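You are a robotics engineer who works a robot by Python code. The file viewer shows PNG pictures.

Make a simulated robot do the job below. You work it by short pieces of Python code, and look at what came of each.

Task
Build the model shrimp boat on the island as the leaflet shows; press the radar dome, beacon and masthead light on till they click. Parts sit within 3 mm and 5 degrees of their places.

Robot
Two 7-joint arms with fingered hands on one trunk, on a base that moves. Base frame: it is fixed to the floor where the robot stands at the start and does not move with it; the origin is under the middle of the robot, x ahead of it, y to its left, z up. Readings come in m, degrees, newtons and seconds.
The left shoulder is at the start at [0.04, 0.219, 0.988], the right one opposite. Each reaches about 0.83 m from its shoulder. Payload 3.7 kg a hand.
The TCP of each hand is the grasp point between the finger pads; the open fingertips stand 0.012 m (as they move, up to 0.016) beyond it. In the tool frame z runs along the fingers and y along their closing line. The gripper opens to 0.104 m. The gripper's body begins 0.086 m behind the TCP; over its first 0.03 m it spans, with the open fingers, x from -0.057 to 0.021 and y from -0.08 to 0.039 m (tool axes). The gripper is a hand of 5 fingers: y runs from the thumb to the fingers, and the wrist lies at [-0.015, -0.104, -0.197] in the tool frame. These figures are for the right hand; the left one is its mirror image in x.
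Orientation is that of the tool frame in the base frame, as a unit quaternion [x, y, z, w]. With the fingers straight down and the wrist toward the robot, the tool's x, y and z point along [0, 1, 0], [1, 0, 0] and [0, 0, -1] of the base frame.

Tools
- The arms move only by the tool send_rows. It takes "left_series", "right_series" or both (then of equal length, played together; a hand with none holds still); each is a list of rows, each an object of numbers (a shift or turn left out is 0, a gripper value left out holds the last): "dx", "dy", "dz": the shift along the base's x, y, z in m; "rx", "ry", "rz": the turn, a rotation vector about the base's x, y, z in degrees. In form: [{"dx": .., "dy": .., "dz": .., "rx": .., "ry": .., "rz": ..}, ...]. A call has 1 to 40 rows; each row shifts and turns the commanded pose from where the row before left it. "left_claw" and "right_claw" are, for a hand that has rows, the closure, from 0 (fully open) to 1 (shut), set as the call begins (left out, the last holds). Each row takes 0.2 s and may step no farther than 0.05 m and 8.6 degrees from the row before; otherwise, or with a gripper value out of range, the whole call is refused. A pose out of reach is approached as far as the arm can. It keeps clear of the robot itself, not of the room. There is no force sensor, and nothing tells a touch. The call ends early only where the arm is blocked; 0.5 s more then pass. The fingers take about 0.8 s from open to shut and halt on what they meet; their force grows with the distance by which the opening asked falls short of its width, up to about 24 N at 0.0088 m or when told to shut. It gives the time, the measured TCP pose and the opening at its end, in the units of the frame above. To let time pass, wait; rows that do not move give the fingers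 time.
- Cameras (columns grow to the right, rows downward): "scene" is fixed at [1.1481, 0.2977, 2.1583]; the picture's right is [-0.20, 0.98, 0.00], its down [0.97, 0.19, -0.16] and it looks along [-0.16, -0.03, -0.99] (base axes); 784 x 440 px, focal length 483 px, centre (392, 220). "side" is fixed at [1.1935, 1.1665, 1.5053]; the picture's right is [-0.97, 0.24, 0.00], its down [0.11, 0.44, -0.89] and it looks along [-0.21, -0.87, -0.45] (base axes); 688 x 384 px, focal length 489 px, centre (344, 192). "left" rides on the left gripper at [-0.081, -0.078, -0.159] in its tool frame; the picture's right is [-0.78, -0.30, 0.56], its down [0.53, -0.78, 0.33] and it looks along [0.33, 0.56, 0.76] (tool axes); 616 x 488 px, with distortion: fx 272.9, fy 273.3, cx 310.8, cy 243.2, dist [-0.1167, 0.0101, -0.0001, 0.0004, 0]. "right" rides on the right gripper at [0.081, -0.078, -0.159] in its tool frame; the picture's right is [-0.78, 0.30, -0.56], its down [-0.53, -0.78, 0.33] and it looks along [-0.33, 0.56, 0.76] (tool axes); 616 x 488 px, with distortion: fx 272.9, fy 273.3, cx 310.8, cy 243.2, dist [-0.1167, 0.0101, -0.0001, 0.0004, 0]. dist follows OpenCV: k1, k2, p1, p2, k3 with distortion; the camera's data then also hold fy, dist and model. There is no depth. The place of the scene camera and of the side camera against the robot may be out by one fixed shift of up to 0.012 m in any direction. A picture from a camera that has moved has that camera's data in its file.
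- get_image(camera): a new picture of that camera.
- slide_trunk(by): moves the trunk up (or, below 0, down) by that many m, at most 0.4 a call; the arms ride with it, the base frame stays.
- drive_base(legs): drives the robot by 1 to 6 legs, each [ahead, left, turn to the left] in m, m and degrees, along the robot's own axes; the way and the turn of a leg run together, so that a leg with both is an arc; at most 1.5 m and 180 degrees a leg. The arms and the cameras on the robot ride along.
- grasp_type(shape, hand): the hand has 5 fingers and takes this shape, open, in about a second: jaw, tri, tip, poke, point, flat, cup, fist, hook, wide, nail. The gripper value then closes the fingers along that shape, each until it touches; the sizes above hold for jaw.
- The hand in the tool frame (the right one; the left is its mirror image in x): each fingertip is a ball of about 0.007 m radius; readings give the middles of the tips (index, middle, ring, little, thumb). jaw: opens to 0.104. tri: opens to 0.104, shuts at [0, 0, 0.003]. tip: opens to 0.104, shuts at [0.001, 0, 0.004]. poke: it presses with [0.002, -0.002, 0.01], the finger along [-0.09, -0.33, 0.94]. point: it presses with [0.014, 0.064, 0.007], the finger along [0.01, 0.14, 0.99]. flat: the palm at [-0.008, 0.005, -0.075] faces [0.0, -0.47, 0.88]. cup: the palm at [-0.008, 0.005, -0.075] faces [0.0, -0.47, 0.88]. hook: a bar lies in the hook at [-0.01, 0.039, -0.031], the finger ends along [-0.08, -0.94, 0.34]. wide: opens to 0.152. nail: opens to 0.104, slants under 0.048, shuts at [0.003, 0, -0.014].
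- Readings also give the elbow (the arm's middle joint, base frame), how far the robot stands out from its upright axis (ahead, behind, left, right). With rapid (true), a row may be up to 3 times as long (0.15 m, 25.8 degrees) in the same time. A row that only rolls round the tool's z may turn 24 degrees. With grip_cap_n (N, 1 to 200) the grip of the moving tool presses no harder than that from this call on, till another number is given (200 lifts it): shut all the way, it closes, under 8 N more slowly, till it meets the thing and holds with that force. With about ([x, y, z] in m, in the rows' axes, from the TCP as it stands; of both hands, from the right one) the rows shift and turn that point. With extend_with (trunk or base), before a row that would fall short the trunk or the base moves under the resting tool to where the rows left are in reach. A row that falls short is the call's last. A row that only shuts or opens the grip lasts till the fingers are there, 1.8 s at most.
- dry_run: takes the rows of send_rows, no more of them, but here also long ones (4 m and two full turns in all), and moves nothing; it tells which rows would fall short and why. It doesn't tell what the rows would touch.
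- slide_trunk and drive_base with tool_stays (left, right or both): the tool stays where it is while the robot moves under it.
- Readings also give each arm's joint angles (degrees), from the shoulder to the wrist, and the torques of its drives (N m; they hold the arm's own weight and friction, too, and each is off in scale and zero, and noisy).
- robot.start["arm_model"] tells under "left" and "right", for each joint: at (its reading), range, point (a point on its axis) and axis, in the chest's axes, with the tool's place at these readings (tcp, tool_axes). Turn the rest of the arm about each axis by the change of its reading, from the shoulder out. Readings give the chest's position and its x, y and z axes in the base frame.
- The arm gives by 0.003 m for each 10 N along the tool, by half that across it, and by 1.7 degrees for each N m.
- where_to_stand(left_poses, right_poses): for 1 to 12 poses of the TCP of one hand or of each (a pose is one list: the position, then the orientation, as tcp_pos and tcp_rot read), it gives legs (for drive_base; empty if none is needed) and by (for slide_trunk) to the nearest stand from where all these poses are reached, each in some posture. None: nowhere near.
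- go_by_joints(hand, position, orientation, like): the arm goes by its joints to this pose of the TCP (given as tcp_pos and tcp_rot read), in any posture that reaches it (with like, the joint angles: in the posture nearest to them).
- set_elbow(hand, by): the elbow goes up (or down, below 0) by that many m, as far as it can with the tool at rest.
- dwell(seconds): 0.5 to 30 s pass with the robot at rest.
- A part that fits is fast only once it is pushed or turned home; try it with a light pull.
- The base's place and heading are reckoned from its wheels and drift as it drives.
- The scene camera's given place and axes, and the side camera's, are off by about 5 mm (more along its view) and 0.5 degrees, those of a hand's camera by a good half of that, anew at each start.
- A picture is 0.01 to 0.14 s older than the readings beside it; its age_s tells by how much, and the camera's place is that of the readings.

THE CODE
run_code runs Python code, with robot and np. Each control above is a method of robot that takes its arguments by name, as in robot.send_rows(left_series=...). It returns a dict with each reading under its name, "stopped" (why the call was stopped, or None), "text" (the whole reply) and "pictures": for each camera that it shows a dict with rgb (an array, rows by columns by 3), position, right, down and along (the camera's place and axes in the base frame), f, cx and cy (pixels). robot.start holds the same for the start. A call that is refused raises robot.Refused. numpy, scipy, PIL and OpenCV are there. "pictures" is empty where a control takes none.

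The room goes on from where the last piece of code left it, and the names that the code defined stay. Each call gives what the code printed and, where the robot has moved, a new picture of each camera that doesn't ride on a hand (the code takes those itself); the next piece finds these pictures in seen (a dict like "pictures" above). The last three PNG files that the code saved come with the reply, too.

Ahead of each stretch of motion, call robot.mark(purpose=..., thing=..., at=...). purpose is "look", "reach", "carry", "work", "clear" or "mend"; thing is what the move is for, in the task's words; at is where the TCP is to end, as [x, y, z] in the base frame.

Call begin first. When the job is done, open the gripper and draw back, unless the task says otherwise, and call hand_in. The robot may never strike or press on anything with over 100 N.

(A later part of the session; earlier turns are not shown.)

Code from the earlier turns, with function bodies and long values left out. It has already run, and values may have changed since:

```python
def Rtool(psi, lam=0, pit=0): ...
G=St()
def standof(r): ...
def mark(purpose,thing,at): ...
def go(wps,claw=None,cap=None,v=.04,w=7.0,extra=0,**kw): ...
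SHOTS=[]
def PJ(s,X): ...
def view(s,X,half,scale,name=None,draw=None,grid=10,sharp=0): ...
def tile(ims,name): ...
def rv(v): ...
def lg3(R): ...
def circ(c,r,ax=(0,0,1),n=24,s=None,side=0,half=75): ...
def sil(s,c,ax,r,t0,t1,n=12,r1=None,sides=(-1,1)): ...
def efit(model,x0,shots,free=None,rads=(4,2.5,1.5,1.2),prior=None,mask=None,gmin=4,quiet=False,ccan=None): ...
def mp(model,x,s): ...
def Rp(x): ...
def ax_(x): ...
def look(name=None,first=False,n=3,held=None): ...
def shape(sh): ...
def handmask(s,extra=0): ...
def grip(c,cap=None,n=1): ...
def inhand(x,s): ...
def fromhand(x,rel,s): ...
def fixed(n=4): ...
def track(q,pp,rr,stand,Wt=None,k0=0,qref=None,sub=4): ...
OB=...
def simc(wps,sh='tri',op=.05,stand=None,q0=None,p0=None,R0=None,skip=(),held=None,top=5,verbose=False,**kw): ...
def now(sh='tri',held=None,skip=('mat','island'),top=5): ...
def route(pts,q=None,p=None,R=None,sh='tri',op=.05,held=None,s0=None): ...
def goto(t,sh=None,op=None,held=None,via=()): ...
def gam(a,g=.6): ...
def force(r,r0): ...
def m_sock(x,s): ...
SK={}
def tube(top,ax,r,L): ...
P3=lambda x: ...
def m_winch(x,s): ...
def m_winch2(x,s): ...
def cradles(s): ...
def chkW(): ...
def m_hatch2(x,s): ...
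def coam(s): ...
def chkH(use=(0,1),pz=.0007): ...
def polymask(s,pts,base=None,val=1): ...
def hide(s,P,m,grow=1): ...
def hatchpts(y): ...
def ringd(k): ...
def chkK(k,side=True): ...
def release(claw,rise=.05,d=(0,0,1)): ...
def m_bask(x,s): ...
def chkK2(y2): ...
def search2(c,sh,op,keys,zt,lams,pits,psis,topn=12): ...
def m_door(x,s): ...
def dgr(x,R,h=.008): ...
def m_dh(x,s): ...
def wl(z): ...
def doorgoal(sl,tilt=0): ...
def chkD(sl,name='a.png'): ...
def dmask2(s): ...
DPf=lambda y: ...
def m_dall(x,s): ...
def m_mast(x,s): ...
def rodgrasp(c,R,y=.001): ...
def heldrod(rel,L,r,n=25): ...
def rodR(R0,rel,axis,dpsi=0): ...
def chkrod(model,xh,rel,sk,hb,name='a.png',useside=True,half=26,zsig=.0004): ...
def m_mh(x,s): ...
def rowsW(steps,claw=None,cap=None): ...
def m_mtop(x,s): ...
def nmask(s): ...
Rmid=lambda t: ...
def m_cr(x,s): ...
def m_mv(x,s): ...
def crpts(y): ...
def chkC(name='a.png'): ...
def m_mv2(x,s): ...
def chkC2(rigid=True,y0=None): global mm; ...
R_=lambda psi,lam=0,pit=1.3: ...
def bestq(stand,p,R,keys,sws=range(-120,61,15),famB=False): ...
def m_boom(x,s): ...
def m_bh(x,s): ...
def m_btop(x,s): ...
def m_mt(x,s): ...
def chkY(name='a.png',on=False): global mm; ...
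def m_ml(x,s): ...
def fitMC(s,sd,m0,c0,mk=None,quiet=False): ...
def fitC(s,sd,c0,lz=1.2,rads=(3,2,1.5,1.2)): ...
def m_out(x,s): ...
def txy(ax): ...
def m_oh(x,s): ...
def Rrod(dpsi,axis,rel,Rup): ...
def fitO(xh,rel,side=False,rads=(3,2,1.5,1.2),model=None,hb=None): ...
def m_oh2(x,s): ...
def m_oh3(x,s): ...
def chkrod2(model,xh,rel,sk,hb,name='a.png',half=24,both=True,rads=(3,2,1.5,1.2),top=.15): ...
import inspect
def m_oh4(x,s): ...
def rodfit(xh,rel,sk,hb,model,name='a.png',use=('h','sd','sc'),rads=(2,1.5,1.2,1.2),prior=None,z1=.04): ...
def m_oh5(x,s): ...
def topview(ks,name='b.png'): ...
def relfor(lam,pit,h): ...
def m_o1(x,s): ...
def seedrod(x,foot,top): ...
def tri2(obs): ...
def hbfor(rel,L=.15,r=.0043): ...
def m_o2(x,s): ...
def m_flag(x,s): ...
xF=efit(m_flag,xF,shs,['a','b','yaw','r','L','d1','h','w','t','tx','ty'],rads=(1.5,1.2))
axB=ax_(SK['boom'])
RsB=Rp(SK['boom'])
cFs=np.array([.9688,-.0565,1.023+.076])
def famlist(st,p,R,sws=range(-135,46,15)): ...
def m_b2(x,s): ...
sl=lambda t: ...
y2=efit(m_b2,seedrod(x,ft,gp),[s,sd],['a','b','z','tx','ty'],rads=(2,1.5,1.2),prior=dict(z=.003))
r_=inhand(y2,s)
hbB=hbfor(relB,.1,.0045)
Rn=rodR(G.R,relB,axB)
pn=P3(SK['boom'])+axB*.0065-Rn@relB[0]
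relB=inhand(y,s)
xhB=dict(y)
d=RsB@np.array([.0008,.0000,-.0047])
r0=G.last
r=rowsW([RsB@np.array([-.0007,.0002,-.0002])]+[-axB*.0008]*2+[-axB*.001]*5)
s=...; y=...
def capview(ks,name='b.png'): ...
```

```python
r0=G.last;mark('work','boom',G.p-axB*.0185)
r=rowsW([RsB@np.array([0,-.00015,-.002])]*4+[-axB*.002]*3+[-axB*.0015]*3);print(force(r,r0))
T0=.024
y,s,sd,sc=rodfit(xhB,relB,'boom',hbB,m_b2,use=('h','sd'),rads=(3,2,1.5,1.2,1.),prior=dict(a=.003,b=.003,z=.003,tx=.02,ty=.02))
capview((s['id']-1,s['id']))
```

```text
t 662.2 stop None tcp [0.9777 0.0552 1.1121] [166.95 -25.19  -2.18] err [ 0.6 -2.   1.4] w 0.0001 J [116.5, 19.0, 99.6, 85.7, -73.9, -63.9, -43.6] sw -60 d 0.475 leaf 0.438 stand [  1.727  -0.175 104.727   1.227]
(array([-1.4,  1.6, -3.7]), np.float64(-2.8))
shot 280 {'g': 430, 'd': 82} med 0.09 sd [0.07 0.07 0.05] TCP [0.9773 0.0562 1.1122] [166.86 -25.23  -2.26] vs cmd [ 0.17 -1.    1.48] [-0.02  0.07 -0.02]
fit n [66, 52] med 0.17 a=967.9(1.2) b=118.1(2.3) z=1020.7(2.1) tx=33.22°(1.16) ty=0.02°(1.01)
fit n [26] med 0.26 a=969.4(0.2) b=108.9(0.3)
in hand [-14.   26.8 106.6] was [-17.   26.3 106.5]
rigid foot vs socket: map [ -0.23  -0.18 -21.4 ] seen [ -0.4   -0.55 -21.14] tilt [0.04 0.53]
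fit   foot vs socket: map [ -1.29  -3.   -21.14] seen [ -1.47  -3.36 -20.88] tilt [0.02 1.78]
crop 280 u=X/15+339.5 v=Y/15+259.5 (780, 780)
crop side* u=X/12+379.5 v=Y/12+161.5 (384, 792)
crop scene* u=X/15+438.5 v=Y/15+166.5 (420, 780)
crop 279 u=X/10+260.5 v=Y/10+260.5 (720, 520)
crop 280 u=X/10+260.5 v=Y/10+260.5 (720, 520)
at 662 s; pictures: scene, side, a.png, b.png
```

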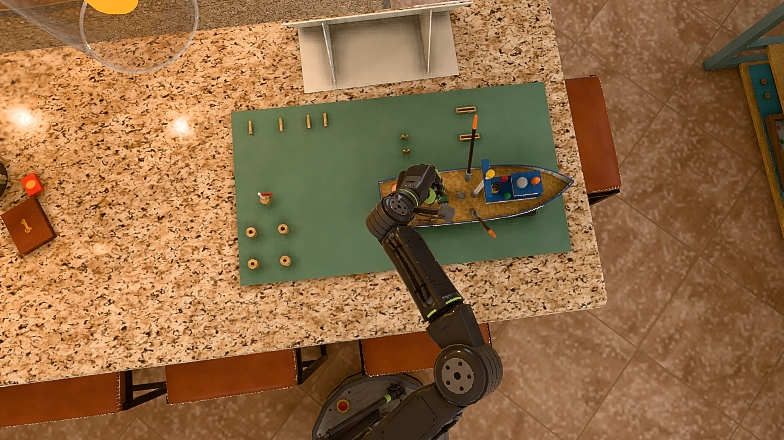

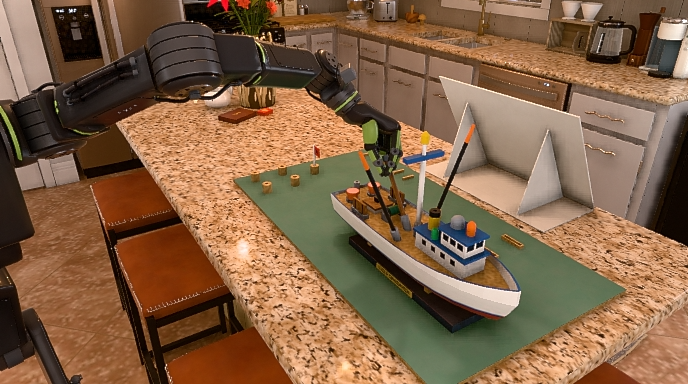

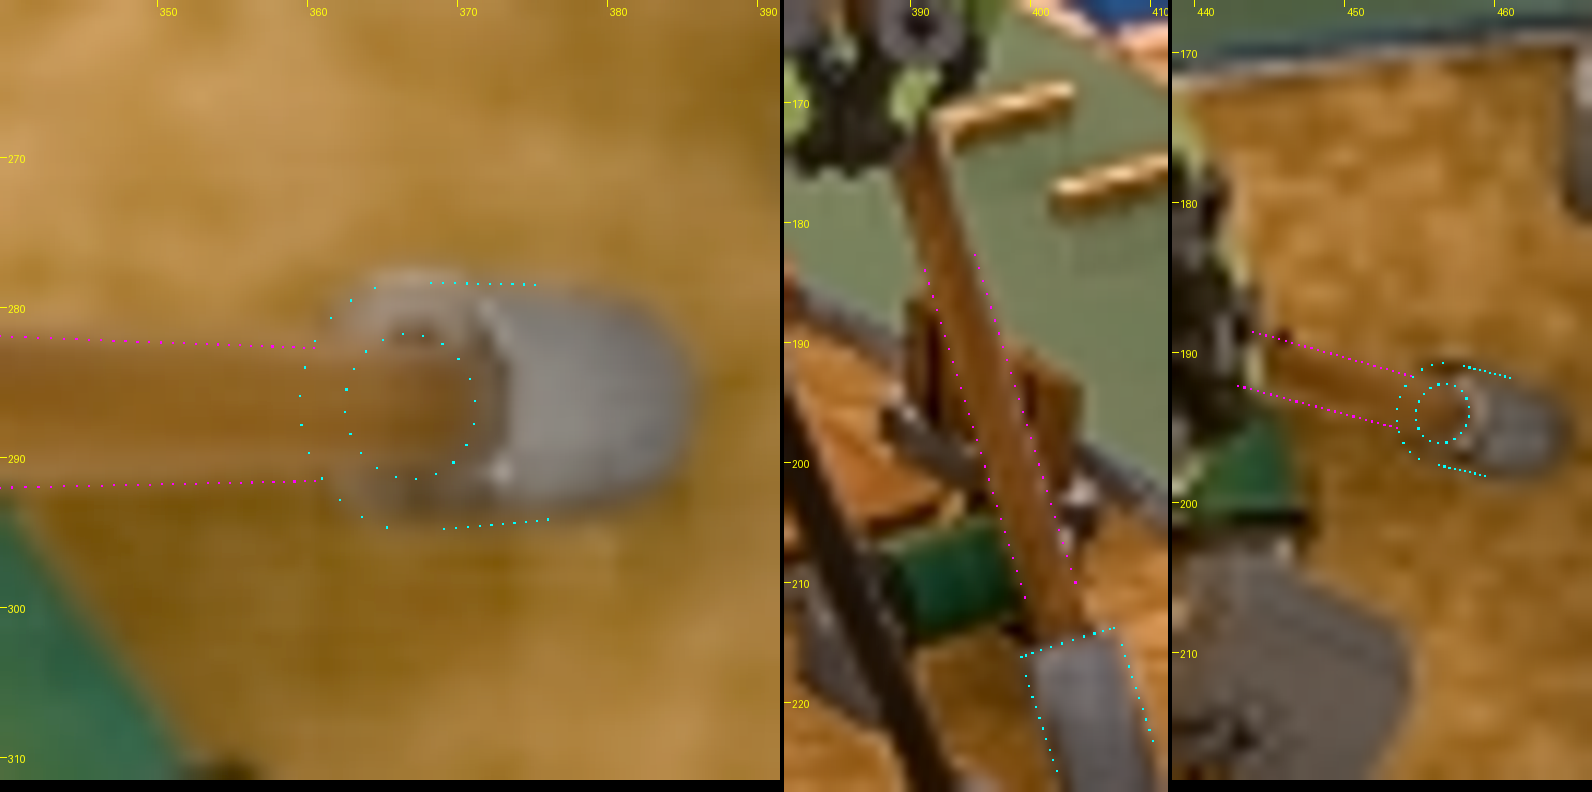

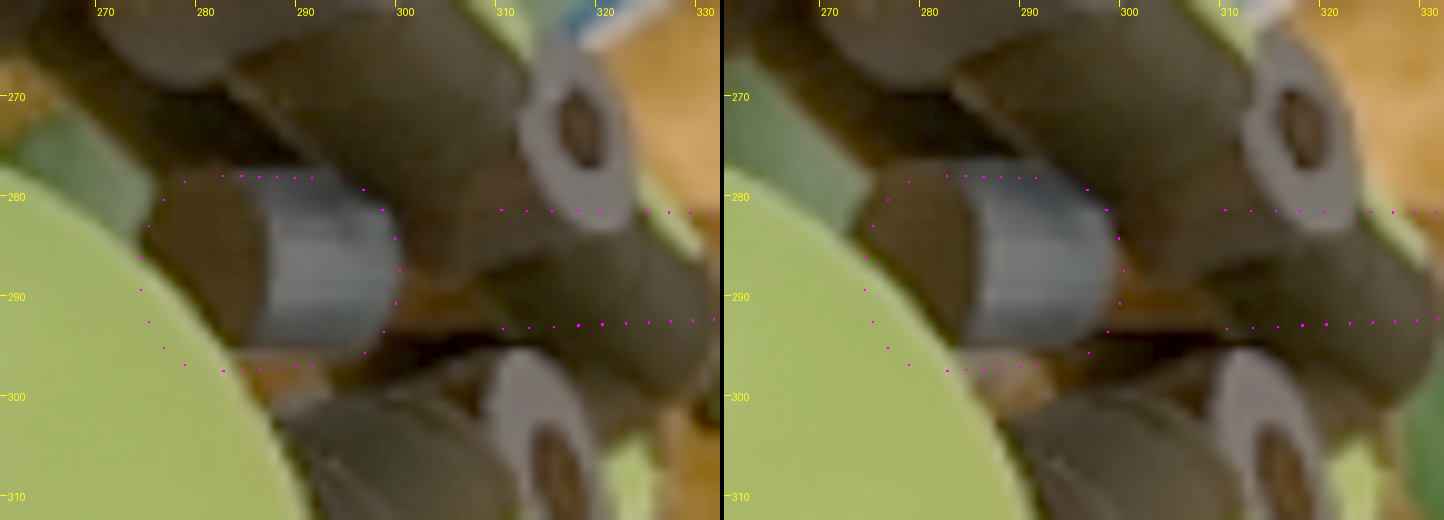

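```python
mark('clear','boom',G.p+axB*.06)
r=grip(.52,200,n=2)
s=look();sc,sd=fixed(8)
x=dict(xhB);x.update(tx=np.radians(37),ty=0.,t0=.03);c=P3(SK['boom'])-ax_(x)*.0205;x.update(a=c[0],b=c[1],z=c[2])
yB=efit(m_boom,x,[s,sd],['a','b','z','tx','ty'],rads=(3,2,1.5,1.2),prior=dict(a=.001,b=.002,z=.003))
print('foot',np.round(RsB.T@(P3(yB)-P3(SK['boom']))*1e3,2),'tilt',np.round(np.degrees(RsB.T@ax_(yB))[:2],2),'top',P3(yB)+ax_(yB)*yB['L'])
tile([gam(view(s,P3(yB)+ax_(yB)*.1,(65,45),8,draw=[mp(m_boom,yB,s),mp(m_sock,SK['boom'],s)]),.7),gam(view(sd,P3(yB)+ax_(yB)*.08,(18,36),10,draw=[mp(m_boom,yB,sd)]),.9)],'b.png')
OB['boom']=tube(P3(yB)+ax_(yB)*yB['L'],ax_(yB),.0043,.12);OB['boomcap']=tube(P3(yB)+ax_(yB)*yB['L'],ax_(yB),.0062,.012);now()
```

```text
t 663.6 stop None tcp [0.9774 0.0555 1.1101] [166.95 -25.19  -2.18] err [ 0.  -0.7 -2.1] w 0.0494 J [116.5, 19.0, 99.7, 85.7, -73.8, -63.8, -43.6] sw -60 d 0.475 leaf 0.437 stand [  1.727  -0.175 104.733   1.227]
tips [[-0.008, 0.0318, 0.0035], [0.0091, 0.0316, 0.0043], [0.0252, -0.0076, -0.0553], [0.0363, -0.0088, -0.062], [0.0001, -0.0335, 0.0029]]
shot 281 {'g': 466, 'd': 76} med 0.07 sd [0.06 0.06 0.05] TCP [0.9769 0.0569 1.111 ] [166.85 -25.24  -2.32] vs cmd [-0.39  0.72 -1.19] [-0.   -0.05 -0.01]
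fit n [67, 71] med 0.18 a=971.0(1.4) b=120.4(1.4) z=1025.8(1.1) tx=35.47°(0.73) ty=-1.05°(0.63)
foot [  1.75   1.82 -18.34] tilt [-0.98 -0.47] top [0.9685 0.0387 1.1405]
crop 281 u=X/8+250.5 v=Y/8+241.5 (1040, 720)
crop side* u=X/10+374.5 v=Y/10+147.5 (360, 720)
boomcap/ring 8.9 boom/ring 10.5 winch/middle 51.1 door1/middle 52.6 crP/middle 54.3
at 664 s; pictures: scene, side, b.png
```

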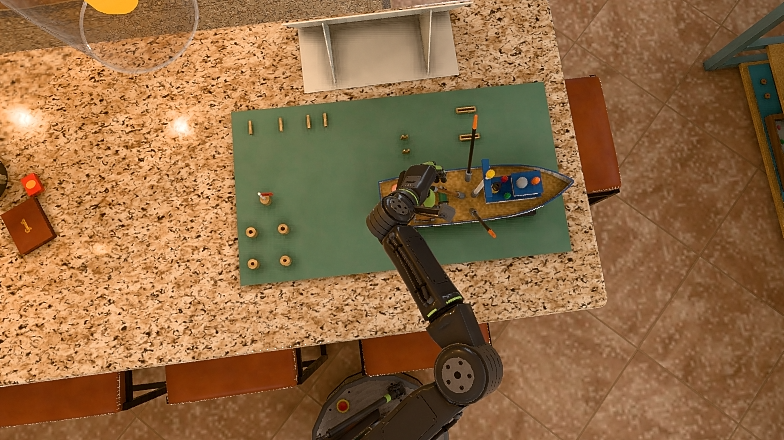

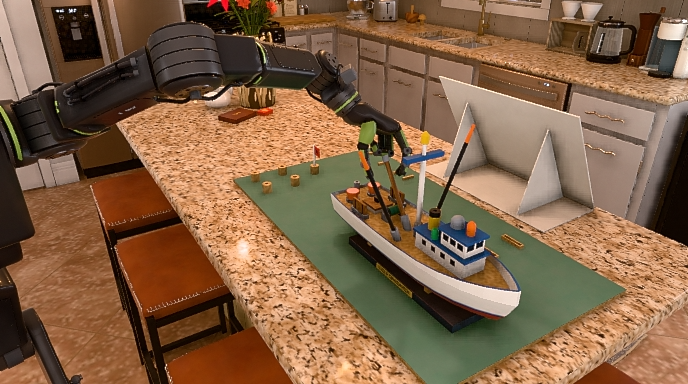

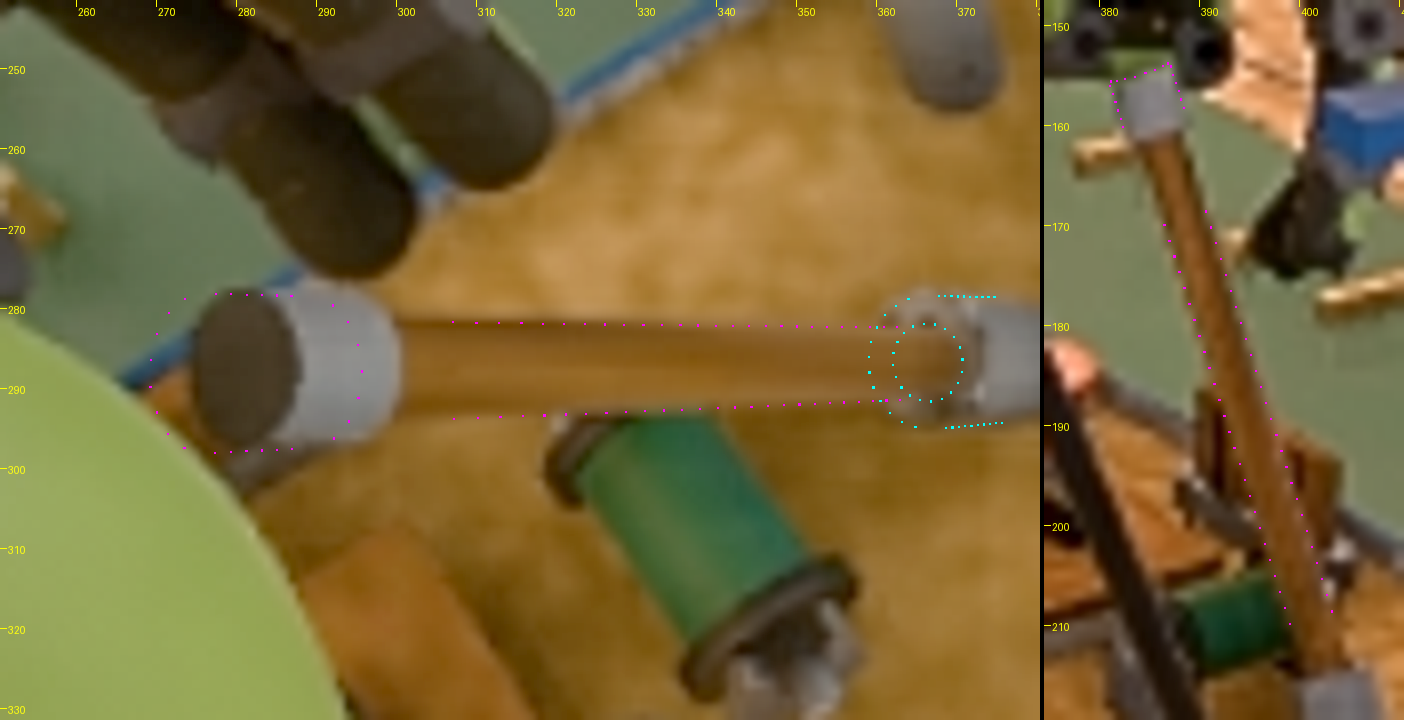

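```python
def thru(model,sk,base):
    def m(x,s):
        y=dict(base);y.update(tx=x['tx'],ty=x['ty']);A=ax_(y);c=P3(SK[sk])-ax_(SK[sk])*.0105+np.array([x['da'],0,0])-A*(x['dep']-.0105);y.update(a=c[0],b=c[1],z=c[2]);m.y=y;return model(y,s)
    return m
mB=thru(m_boom,'boom',dict(xhB,t0=.03))
for tx0 in (34.5,35.5,36.5):
    f=efit(mB,dict(tx=np.radians(tx0),ty=0.,dep=.0205,da=0.),[s,sd],rads=(3,2,1.5,1.2),prior=dict(da=.0003))
f=efit(mB,dict(tx=np.radians(35),ty=0.,dep=.0205,da=0.),[s,sd],rads=(3,2,1.5,1.2),prior=dict(da=.0003));mB(f,s);yB=mB.y
tile([gam(view(s,P3(yB)+ax_(yB)*.1,(65,45),8,draw=[mp(m_boom,yB,s),mp(m_sock,SK['boom'],s)]),.7),gam(view(sd,P3(yB)+ax_(yB)*.08,(18,36),10,draw=[mp(m_boom,yB,sd)]),.9)],'b.png')
OB['boom']=tube(P3(yB)+ax_(yB)*yB['L'],ax_(yB),.0043,.12);OB['boomcap']=tube(P3(yB)+ax_(yB)*yB['L'],ax_(yB),.0062,.012);now();print(P3(yB)+ax_(yB)*yB['L'])
```

```text
fit n [78, 70] med 0.17 tx=33.28°(0.12) ty=0.40°(0.15) dep=18.9(0.4) da=0.6(0.2)
fit n [78, 70] med 0.17 tx=33.28°(0.12) ty=0.43°(0.15) dep=18.8(0.4) da=0.5(0.2)
fit n [66, 70] med 0.17 tx=33.62°(0.23) ty=0.21°(0.22) dep=18.8(0.4) da=0.5(0.2)
fit n [78, 70] med 0.17 tx=33.28°(0.12) ty=0.40°(0.15) dep=18.9(0.4) da=0.6(0.2)
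crop 281 u=X/8+253.5 v=Y/8+241.5 (1040, 720)
crop side* u=X/10+374.5 v=Y/10+147.5 (360, 720)
boomcap/ring 12.0 boom/index 12.5 winch/middle 51.1 door1/middle 52.6 crP/middle 54.3
[0.9707 0.0418 1.1419]
at 664 s; pictures: b.png
```

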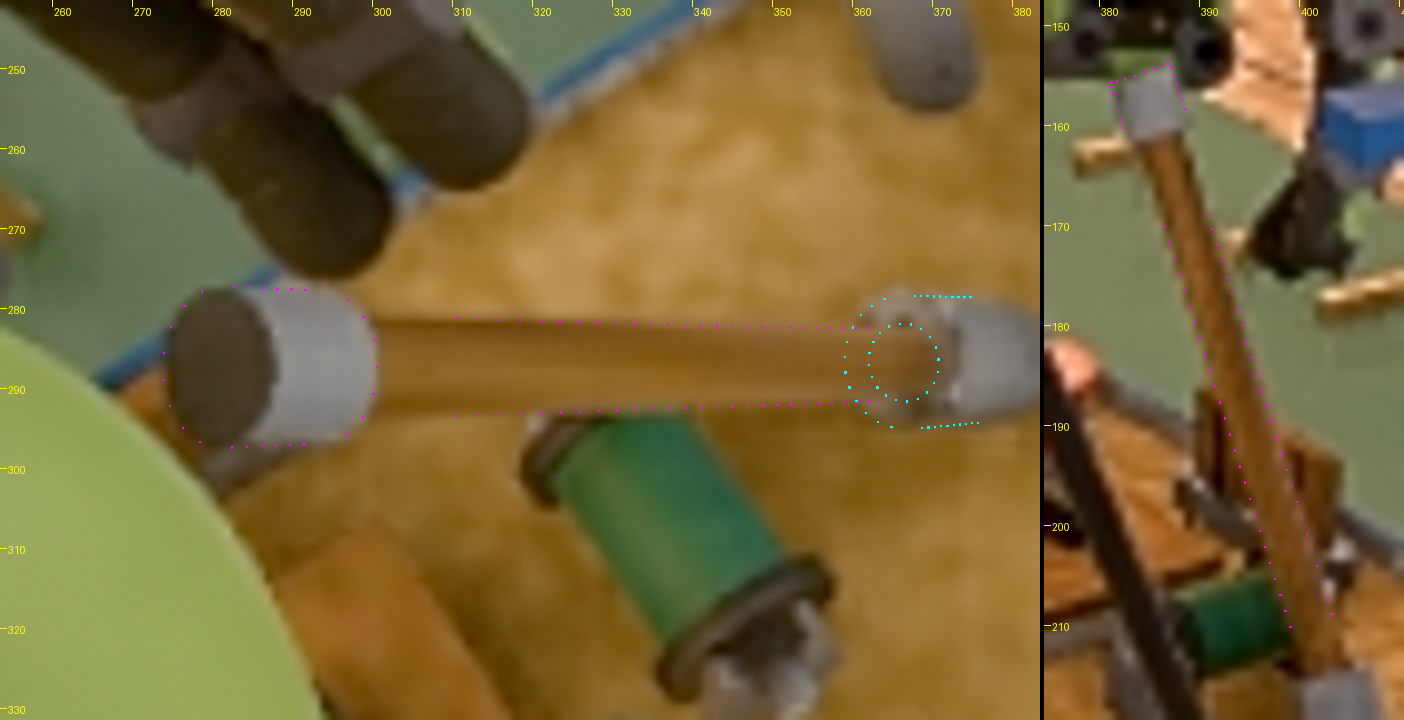

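```python
cands=[]
c=P3(SK['boom'])-axB*.01
for k,q in (SHOTS.items() if isinstance(SHOTS,dict) else enumerate(SHOTS)):
    if not isinstance(q,dict) or 'C' not in q or 'dist' not in q or k>275: continue
    uv=PJ(q,c)[0];dd=np.linalg.norm(q['C']-c);v=(q['C']-c)/dd
    if np.isfinite(uv).all() and 30<uv[0]<586 and 30<uv[1]<458 and handmask(q)[int(uv[1]),int(uv[0])]>0 and dd<.3 and abs(v[0])>.4: cands.append((k,round(float(dd),2),np.round(v,2).tolist()))
print(cands)
```

```text
[(49, 0.24, [-0.41, 0.08, 0.91]), (50, 0.23, [-0.43, 0.09, 0.9]), (141, 0.21, [-0.41, 0.04, 0.91]), (142, 0.2, [-0.42, 0.04, 0.9]), (149, 0.16, [0.5, 0.41, 0.76]), (150, 0.15, [0.53, 0.42, 0.74]), (151, 0.14, [0.54, 0.44, 0.72]), (152, 0.14, [0.55, 0.45, 0.71]), (157, 0.24, [0.57, -0.38, 0.73]), (158, 0.24, [0.55, -0.43, 0.72]), (159, 0.23, [0.57, -0.44, 0.7]), (160, 0.27, [0.49, -0.37, 0.79]), (176, 0.22, [0.53, -0.05, 0.85]), (177, 0.22, [0.54, -0.05, 0.84]), (178, 0.22, [0.54, -0.05, 0.84]), (179, 0.22, [0.55, -0.05, 0.83]), (180, 0.21, [0.56, -0.05, 0.83])]
at 664 s; pictures: none, as the robot has not moved
```

```python
ks=(176,178,180,157,159,150,152,142,50,256,259,266)
def m_sk2(x,s):
    ax=ax_(x);c=P3(x)
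    return sil(s,c,ax,x['r'],-.020,-.002,14)+[circ(c,x['ri'],ax,20),circ(c,x['r'],ax,24,s,-1)]
ims=[]
for k in ks:
    q=SHOTS[k];f1=efit(m_sk2,SK['boom'],[q],['a','b','tx'],rads=(2,1.5,1.2),prior=dict(a=.001,b=.002,tx=.3))
    dd=np.linalg.norm(q['C']-c);h=int(.022*273/dd);ims.append(gam(view(q,c,h,130/h,draw=[mp(m_sk2,f1,q)]),.8))
tile(ims[:6],'a.png');tile(ims[6:],'b.png')
fA=efit(m_sk2,SK['boom'],[SHOTS[k] for k in ks],['a','b','z','tx','ty','r','ri'],rads=(2,1.5,1.2),prior=dict(tx=.3,ty=.3))
```

```text
fit n [59] med 0.22 a=968.7(0.1) b=108.5(0.1) tx=32.16°(0.67)
crop 176 u=X/5+383.5 v=Y/5+177.5 (260, 260)
fit n [60] med 0.22 a=968.7(0.1) b=108.6(0.1) tx=32.56°(0.70)
crop 178 u=X/4.81481+380.5 v=Y/4.81481+172.5 (260, 260)
fit n [59] med 0.18 a=968.8(0.1) b=108.5(0.1) tx=32.45°(0.50)
crop 180 u=X/4.64286+376.5 v=Y/4.64286+164.5 (260, 260)
fit n [59] med 0.16 a=968.7(0.1) b=108.7(0.1) tx=32.36°(0.48)
crop 157 u=X/5.2+408.5 v=Y/5.2+121.5 (260, 260)
fit n [59] med 0.13 a=968.5(0.1) b=108.7(0.1) tx=32.20°(0.41)
crop 159 u=X/5.2+408.5 v=Y/5.2+116.5 (260, 260)
fit n [60] med 0.16 a=968.6(0.1) b=108.1(0.1) tx=32.54°(0.50)
crop 150 u=X/3.25+371.5 v=Y/3.25+165.5 (260, 260)
fit n [58] med 0.14 a=968.7(0.1) b=107.9(0.1) tx=32.74°(0.40)
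crop 152 u=X/3.09524+358.5 v=Y/3.09524+164.5 (260, 260)
fit n [59] med 0.12 a=969.2(0.1) b=108.4(0.1) tx=32.84°(0.58)
crop 142 u=X/4.48276+321.5 v=Y/4.48276+320.5 (260, 260)
fit n [60] med 0.13 a=969.2(0.1) b=108.6(0.1) tx=33.52°(0.78)
crop 50 u=X/5.2+389.5 v=Y/5.2+216.5 (260, 260)
fit n [57] med 0.12 a=968.5(0.2) b=108.4(0.1) tx=32.41°(0.72)
crop 256 u=X/8.125+362.5 v=Y/8.125+322.5 (260, 260)
fit n [57] med 0.10 a=968.5(0.2) b=108.4(0.2) tx=32.82°(0.82)
crop 259 u=X/7.64706+353.5 v=Y/7.64706+318.5 (260, 260)
fit n [59] med 0.22 a=968.9(0.2) b=108.0(0.2) tx=33.35°(1.83)
crop 266 u=X/8.66667+361.5 v=Y/8.66667+343.5 (260, 260)
fit n [59, 60, 60, 59, 59, 60, 58, 59, 59, 57, 57, 59] med 0.17 a=969.0(0.0) b=108.5(0.0) z=1040.3(0.0) tx=32.29°(0.17) ty=-0.30°(0.20) r=8.0(0.0) ri=4.6(0.0)
at 664 s; pictures: a.png, b.png
```

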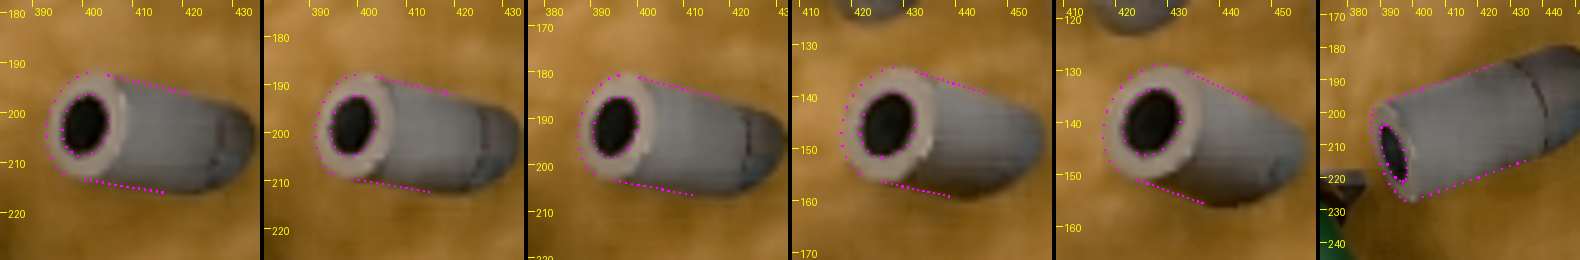

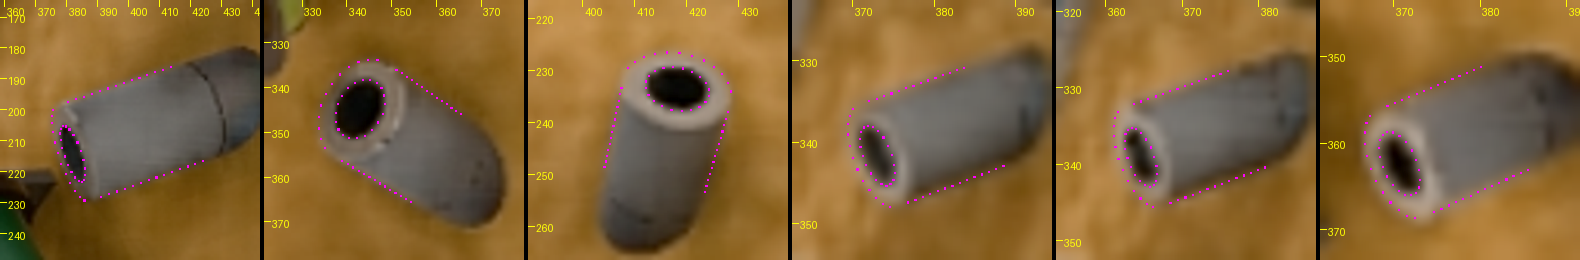

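```python
SK['boom'].update(a=fA['a'],b=fA['b'],z=fA['z'],tx=fA['tx'],ri=fA['ri']);axB=ax_(SK['boom']);RsB=Rp(SK['boom'])
fF=efit(m_sk2,SK['flag'],[SHOTS[k] for k in range(150,262) if np.linalg.norm(SHOTS[k]['C']-P3(SK['flag']))<.22 and np.isfinite(PJ(SHOTS[k],P3(SK['flag']))).all() and (np.abs(PJ(SHOTS[k],P3(SK['flag']))[0]-[308,244])<[280,220]).all() and handmask(SHOTS[k])[tuple(PJ(SHOTS[k],P3(SK['flag']))[0][::-1].astype(int))]>0],['a','b','z','tx','ty','r','ri'],rads=(2,1.5,1.2),prior=dict(tx=.3,ty=.3))
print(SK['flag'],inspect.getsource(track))
def pinch(c,R): return np.array(c)-R@[-.0002,-.001,.004]
cF=P3(xF)+ax_(xF)*.076
for zs in (1.16,1.227,1.29):
 for th in (100,108):
  for lam in (18,26):
    for psi in (217,):
        st=(1.685,-.285,th,zs);Ra=Rtool(psi,lam,0);Rb=Rtool(psi-180,lam,0)
        l1=famlist(st,pinch(cF,Ra),Ra);l2=famlist(st,pinch(cFs,Rb),Rb,range(-75,46,10));l3=famlist(st,pinch(cFs+[0,0,.035],Rb),Rb,range(-75,46,10))
        if l1 and l2 and l3: print(zs,th,lam,psi,max(l1,key=lambda x:x[1]),max(l2,key=lambda x:x[1]),max(l3,key=lambda x:x[1])[1::2])
```

```text
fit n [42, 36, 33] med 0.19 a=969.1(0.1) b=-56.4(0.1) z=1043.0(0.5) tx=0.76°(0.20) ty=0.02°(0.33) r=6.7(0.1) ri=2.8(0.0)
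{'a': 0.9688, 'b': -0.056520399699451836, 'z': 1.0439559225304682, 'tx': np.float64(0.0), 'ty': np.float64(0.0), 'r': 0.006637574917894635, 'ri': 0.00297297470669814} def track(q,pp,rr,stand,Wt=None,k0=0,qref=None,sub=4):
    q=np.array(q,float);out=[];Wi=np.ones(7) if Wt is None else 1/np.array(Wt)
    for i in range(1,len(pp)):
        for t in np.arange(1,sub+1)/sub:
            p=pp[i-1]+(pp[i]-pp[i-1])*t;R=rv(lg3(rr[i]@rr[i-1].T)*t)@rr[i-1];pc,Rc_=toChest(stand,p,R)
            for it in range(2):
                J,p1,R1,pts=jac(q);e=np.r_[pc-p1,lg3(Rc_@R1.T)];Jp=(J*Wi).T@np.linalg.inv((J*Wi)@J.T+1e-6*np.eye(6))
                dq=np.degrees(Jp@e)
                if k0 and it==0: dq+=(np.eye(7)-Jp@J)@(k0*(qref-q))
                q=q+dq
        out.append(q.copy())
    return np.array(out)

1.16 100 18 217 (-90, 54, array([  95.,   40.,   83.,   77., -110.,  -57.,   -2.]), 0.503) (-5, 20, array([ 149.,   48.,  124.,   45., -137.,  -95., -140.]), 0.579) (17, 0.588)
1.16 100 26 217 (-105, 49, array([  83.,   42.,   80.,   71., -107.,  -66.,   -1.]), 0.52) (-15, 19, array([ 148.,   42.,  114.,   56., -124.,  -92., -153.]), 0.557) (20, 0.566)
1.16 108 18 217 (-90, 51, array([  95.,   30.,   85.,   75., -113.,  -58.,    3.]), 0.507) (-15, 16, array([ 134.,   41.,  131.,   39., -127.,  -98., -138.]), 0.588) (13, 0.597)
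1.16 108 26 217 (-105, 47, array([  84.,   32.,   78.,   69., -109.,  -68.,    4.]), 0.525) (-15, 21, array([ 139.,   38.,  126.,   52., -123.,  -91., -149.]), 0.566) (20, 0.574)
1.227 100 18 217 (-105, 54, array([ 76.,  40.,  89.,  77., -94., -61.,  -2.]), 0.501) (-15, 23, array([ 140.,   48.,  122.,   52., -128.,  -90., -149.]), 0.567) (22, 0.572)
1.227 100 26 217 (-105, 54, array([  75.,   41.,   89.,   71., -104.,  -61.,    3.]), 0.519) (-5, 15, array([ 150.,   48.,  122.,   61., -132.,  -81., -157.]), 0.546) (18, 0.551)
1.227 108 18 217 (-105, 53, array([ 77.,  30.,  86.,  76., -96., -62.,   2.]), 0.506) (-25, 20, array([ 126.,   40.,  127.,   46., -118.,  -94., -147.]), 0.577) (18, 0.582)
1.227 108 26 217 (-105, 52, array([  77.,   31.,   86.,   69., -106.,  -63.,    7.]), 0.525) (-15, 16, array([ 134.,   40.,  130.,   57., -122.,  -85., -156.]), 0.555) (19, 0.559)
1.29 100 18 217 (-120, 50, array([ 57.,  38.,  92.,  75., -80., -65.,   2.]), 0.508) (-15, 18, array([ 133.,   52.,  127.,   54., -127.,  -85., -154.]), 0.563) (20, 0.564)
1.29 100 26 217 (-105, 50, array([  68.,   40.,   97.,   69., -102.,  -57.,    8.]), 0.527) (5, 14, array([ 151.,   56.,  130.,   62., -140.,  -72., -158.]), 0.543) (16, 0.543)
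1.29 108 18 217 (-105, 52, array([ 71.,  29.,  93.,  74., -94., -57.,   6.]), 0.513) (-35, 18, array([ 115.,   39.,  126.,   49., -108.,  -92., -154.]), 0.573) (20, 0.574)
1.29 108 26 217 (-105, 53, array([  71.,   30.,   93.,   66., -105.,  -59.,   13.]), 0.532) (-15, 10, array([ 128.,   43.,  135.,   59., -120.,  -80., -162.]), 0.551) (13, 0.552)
at 664 s; pictures: none, as the robot has not moved
```

```python
upB=ax_(yB)
wr=[(G.p+upB*.025,G.R),(G.p+upB*.055,G.R),(np.array([.975,-.04,1.19]),Rtool(178,-12,-1))]
qr,pr,Rr=simc(wr,'tri',.049,skip=('mat','island'),v=.03)
MF=(1.688,-.285,100,1.227)
route([MF[:3]],q=qr,p=pr,R=Rr)
r=go(wr,v=.03)
RgF=Rtool(217,21,0);pgF=pinch(cF,RgF)
mark('reach','flag',pgF)
r=goto(MF[:3])
r=shape('tip')
s1=look(first=True);sc,sd=fixed(8)
mB=thru(m_boom,'boom',dict(xhB,t0=.03))
f=efit(mB,dict(tx=np.radians(34),ty=0.,dep=.0205,da=0.),[SHOTS[281],sd,sc],rads=(3,2,1.5,1.2),prior=dict(da=.0003));mB(f,s1);yB2=mB.y
tile([gam(view(sc,P3(yB2)+ax_(yB2)*.08,(30,22),13,draw=[mp(m_boom,yB2,sc)]),.9),gam(view(sd,P3(yB2)+ax_(yB2)*.08,(18,36),10,draw=[mp(m_boom,yB2,sd)]),.9)],'b.png');print(standof(G.last))
```

```text
rows 6 margin [ 49.  39.  48.  56.  76.  47. 129.] dmax 0.478 end q [119.  16.  83.  88. -88. -65. -35.] sw -69 | boomcap/index@1 10.7 boom/index@0 12.3 winch/middle@0 57.2 door1/middle@0 57.2 door2/thumb@0 60.2
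[-0.1    0.062 -4.733] base centre to st2 0.272 | arm ('boomcap', 'index') 79 hand ends [ 0.95 -0.09  1.19]
t 665.3 stop None tcp [ 0.9753 -0.0402  1.1887] [177.73 -12.49  -0.9 ] err [ 0.3 -0.2 -1.3] w 0.0495 J [119.3, 16.0, 82.8, 89.1, -87.0, -65.8, -36.3] sw -69 d 0.463 leaf 0.488 stand [  1.727  -0.174 104.733   1.228]
[-0.1    0.062 -4.733] base centre to st2 0.272 | arm ('boomcap', 'index') 79 hand ends [ 0.95 -0.09  1.19]
drive t 667.1 None 
t 667.1 stop None tcp [ 0.9495 -0.0887  1.1896] [172.97 -12.14  -1.01] err [0. 0. 0.] w 0.0495 J [119.1, 15.8, 82.7, 89.0, -87.2, -65.8, -36.0] sw -69 d 0.463 leaf 0.460 stand [ 1.688 -0.283 99.733  1.228]
tip 0.1031 [[-0.0003, 0.058, 0.0023], [0.0093, -0.0043, -0.0434], [0.0252, -0.0076, -0.0553], [0.0363, -0.0088, -0.062], [-0.0001, -0.0585, 0.0021]]
shot 282 {'g': 359, 'd': 39} med 0.10 sd [0.13 0.2  0.11] TCP [ 0.9501 -0.0884  1.1894] [173.   -12.09  -0.88] vs cmd [ 0.84  2.51 -0.22] [-0.03  0.13  0.02]
fit n [79, 71, 72] med 0.17 tx=33.16°(0.12) ty=0.44°(0.15) dep=19.2(0.4) da=0.7(0.2)
crop scene* u=X/13+414.5 v=Y/13+168.5 (780, 572)
crop side* u=X/10+374.5 v=Y/10+147.5 (360, 720)
(np.float64(1.6878697120153787), np.float64(-0.28417466580321893), 99.72423383756663, np.float64(1.228))
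at 668 s; pictures: scene, side, b.png
```

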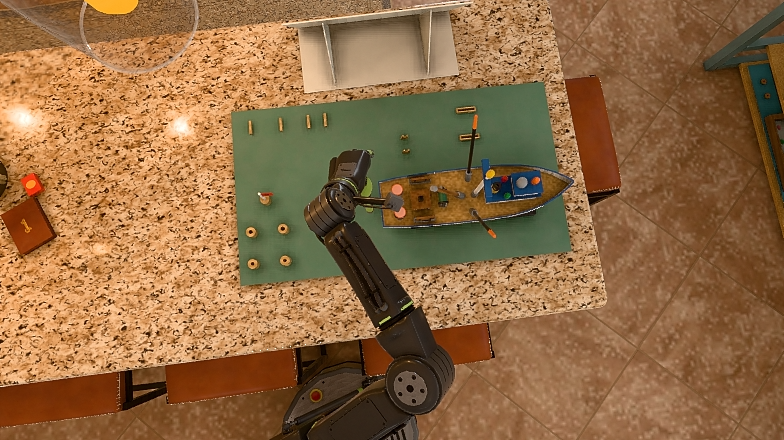

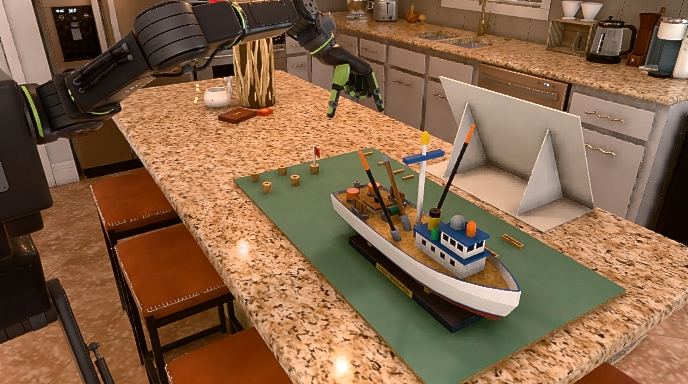

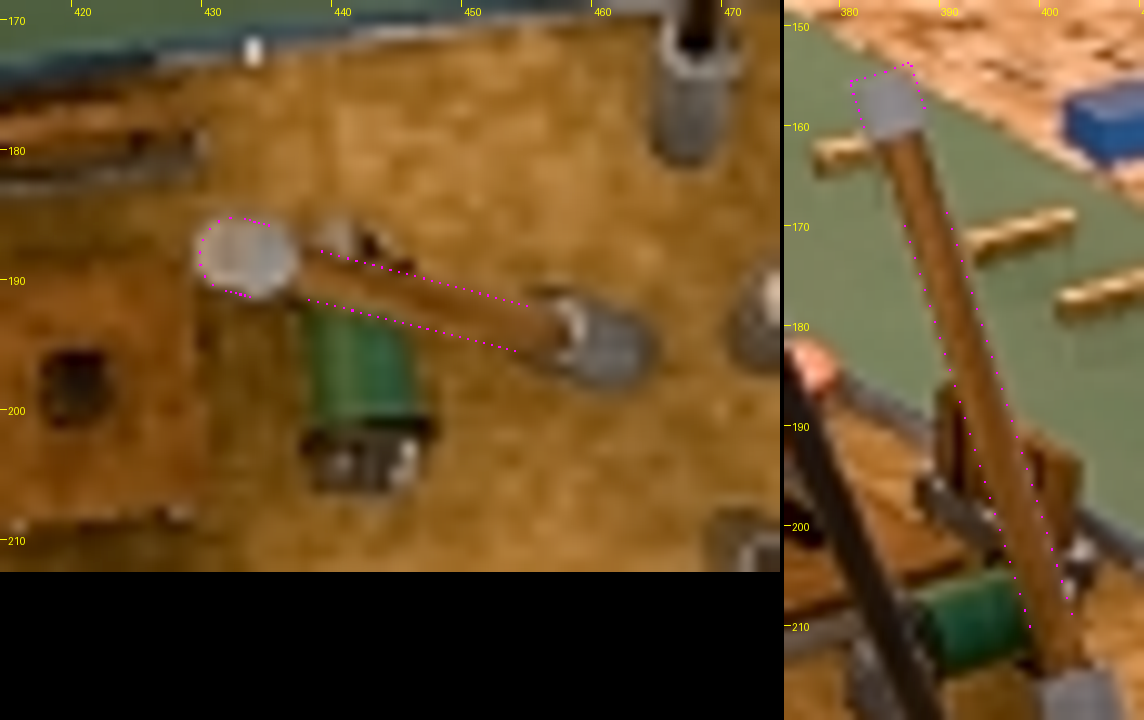

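```python
ppre=pgF+[0,0,.04]
sl=lambda t:rv(lg3(RgF@G.R.T)*t)@G.R
wps=[(np.array([.935,-.23,1.15]),sl(.55)),(ppre+[.002,.015,.025],sl(.96)),(ppre,RgF)]
qq,_,_=simc(wps,'tip',.05,skip=('mat','island'))
simc([(pgF,RgF)],'tip',.028,q0=qq,p0=ppre,R0=RgF,skip=('mat','island'),v=.02)
r=go(wps,claw=.72)
s=look();sc,sd=fixed(5)
xf=efit(m_flag,xF,[s,sd],['a','b','yaw','tx','ty'],rads=(3,2,1.5,1.2),prior=dict(a=.001,b=.001,tx=.02,ty=.02))
cF=P3(xf)+ax_(xf)*.076;print(cF,P3(xF)+ax_(xF)*.076,G.last['left_fingertips'])
tile([gam(view(s,P3(xf)+ax_(xf)*.07,(55,45),9,draw=[mp(m_flag,xf,s)]),.7),gam(view(sd,P3(xf)+ax_(xf)*.06,(16,22),16,draw=[mp(m_flag,xf,sd)]),.9)],'a.png')
```

```text
rows 10 margin [ 52.  40.  61.  55.  56.  50. 138.] dmax 0.511 end q [  88.   42.   86.   74. -108.  -58.   -0.] sw -95 | cloth/thumb@9 34.9 flag/index@9 37.3 h_flag/index@9 88.7 h_mast/thumb@9 97.7 h_boom/thumb@9 110.3
rows 4 margin [ 83.  64.  54.  70.  56.  58. 170.] dmax 0.511 end q [  83.   41.   93.   74. -107.  -54.    2.] sw -94 | cloth/thumb@3 8.3 flag/thumb@3 10.6 h_flag/index@3 47.3 h_mast/thumb@3 71.2 h_boom/thumb@3 82.8
t 670.5 stop None tcp [ 0.9073 -0.3592  1.0533] [-142.84   20.81   -0.16] err [-0.2  1.6  0. ] w 0.0295 J [88.9, 41.0, 85.6, 75.3, -108.3, -57.8, -0.9] sw -95 d 0.508 leaf 0.336 stand [ 1.688 -0.284 99.724  1.225]
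shot 283 {'g': 453, 'd': 0} med 0.09 sd [0.15 0.1  0.13] TCP [ 0.9081 -0.3638  1.0538] [-142.88   20.91   -0.13] vs cmd [ 0.65 -2.98  0.55] [ 0.15 -0.05  0.12]
fit n [56, 55] med 0.16 a=908.7(0.2) b=-362.3(1.0) yaw=89.15°(0.27) tx=-1.07°(0.67) ty=0.15°(0.20)
[ 0.9089 -0.3609  1.0095] [ 0.909  -0.3612  1.0095] [[0.0003, 0.0205, 0.0041], [0.009, -0.004, -0.0477], [0.0252, -0.0076, -0.0553], [0.036, -0.0077, -0.0623], [-0.0002, -0.0233, 0.0034]]
crop 283 u=X/9+309.5 v=Y/9+253.5 (990, 810)
crop side* u=X/16+296.5 v=Y/16+129.5 (512, 704)
at 670 s; pictures: scene, side, a.png
```

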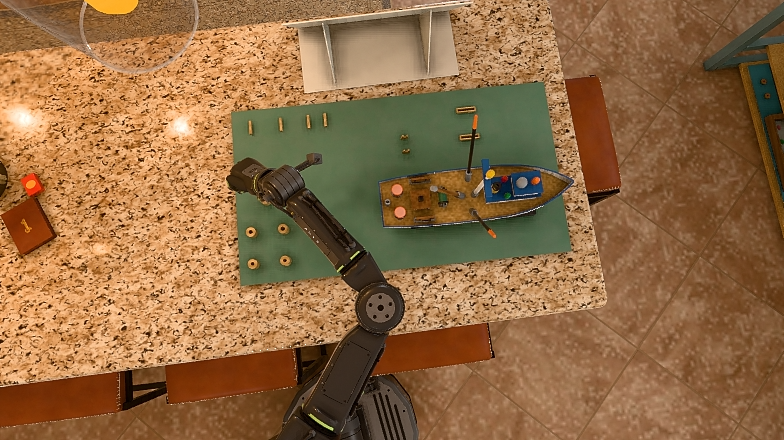

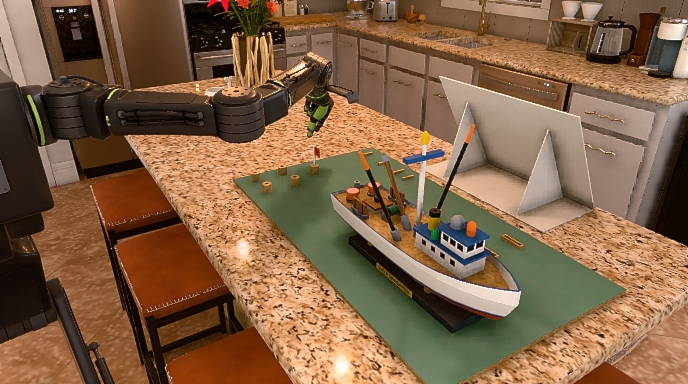

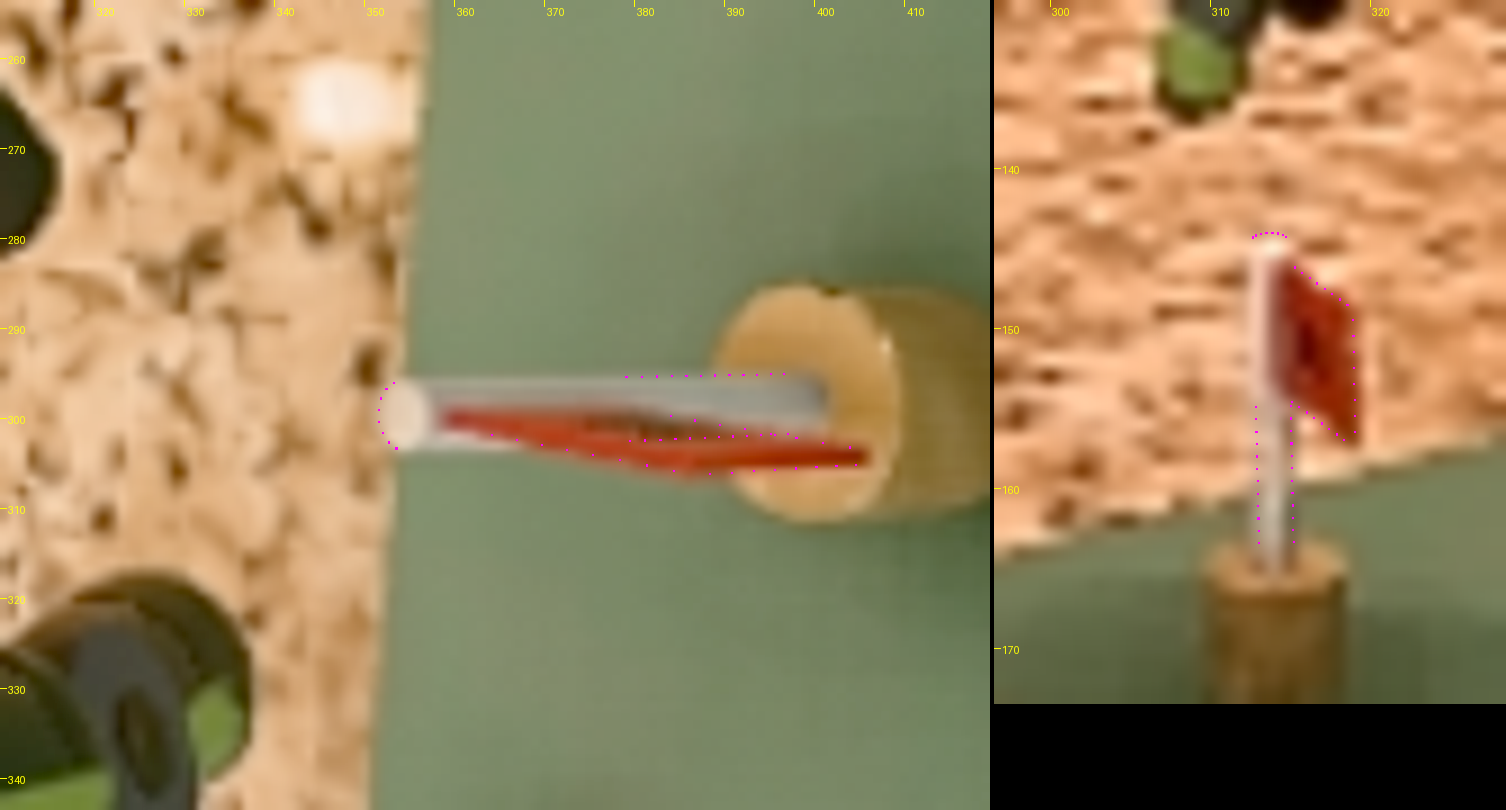

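```python
pgF=pinch(cF,RgF)
r=go([(pgF+[0,0,.015],RgF),(pgF,RgF)],v=.015,claw=.76)
s=look();e=G.R.T@(cF-G.p);print(np.round(e*1e3,1),G.last['left_fingertips'])
xf2=efit(m_flag,xf,[s,fixed(5)[1]],['a','b','yaw'],rads=(2,1.5,1.2),prior=dict(a=.001,b=.001))
print(np.round(G.R.T@(P3(xf2)+ax_(xf2)*.076-G.p)*1e3,1))
tile([gam(view(s,P3(xf)+ax_(xf)*.06,(60,45),9,draw=[mp(m_flag,xf,s)]),.7)],'a.png')
```

```text
t 671.6 stop None tcp [ 0.9078 -0.3599  1.012 ] [-142.88   20.84   -0.08] err [ 0.5  0.6 -1.3] w 0.0245 J [84.0, 40.5, 91.5, 75.2, -106.4, -54.6, 1.1] sw -95 d 0.508 leaf 0.332 stand [ 1.689 -0.285 99.808  1.225]
shot 284 {'g': 437, 'd': 0} med 0.10 sd [0.13 0.09 0.12] TCP [ 0.9079 -0.3611  1.0127] [-143.02   20.89   -0.08] vs cmd [ 0.6  -0.53 -0.56] [ 0.14 -0.   -0.02]
[-0.7 -0.8  3.2] [[0.0, 0.0193, 0.0041], [0.009, -0.004, -0.0477], [0.0245, -0.0065, -0.056], [0.037, -0.0076, -0.0622], [-0.0001, -0.0196, 0.0028]]
fit n [54, 56] med 0.17 a=908.7(0.1) b=-362.6(0.3) yaw=88.87°(0.23)
[-0.5 -0.8  3.3]
crop 284 u=X/9+274.5 v=Y/9+253.5 (1080, 810)
at 672 s; pictures: scene, side, a.png
```

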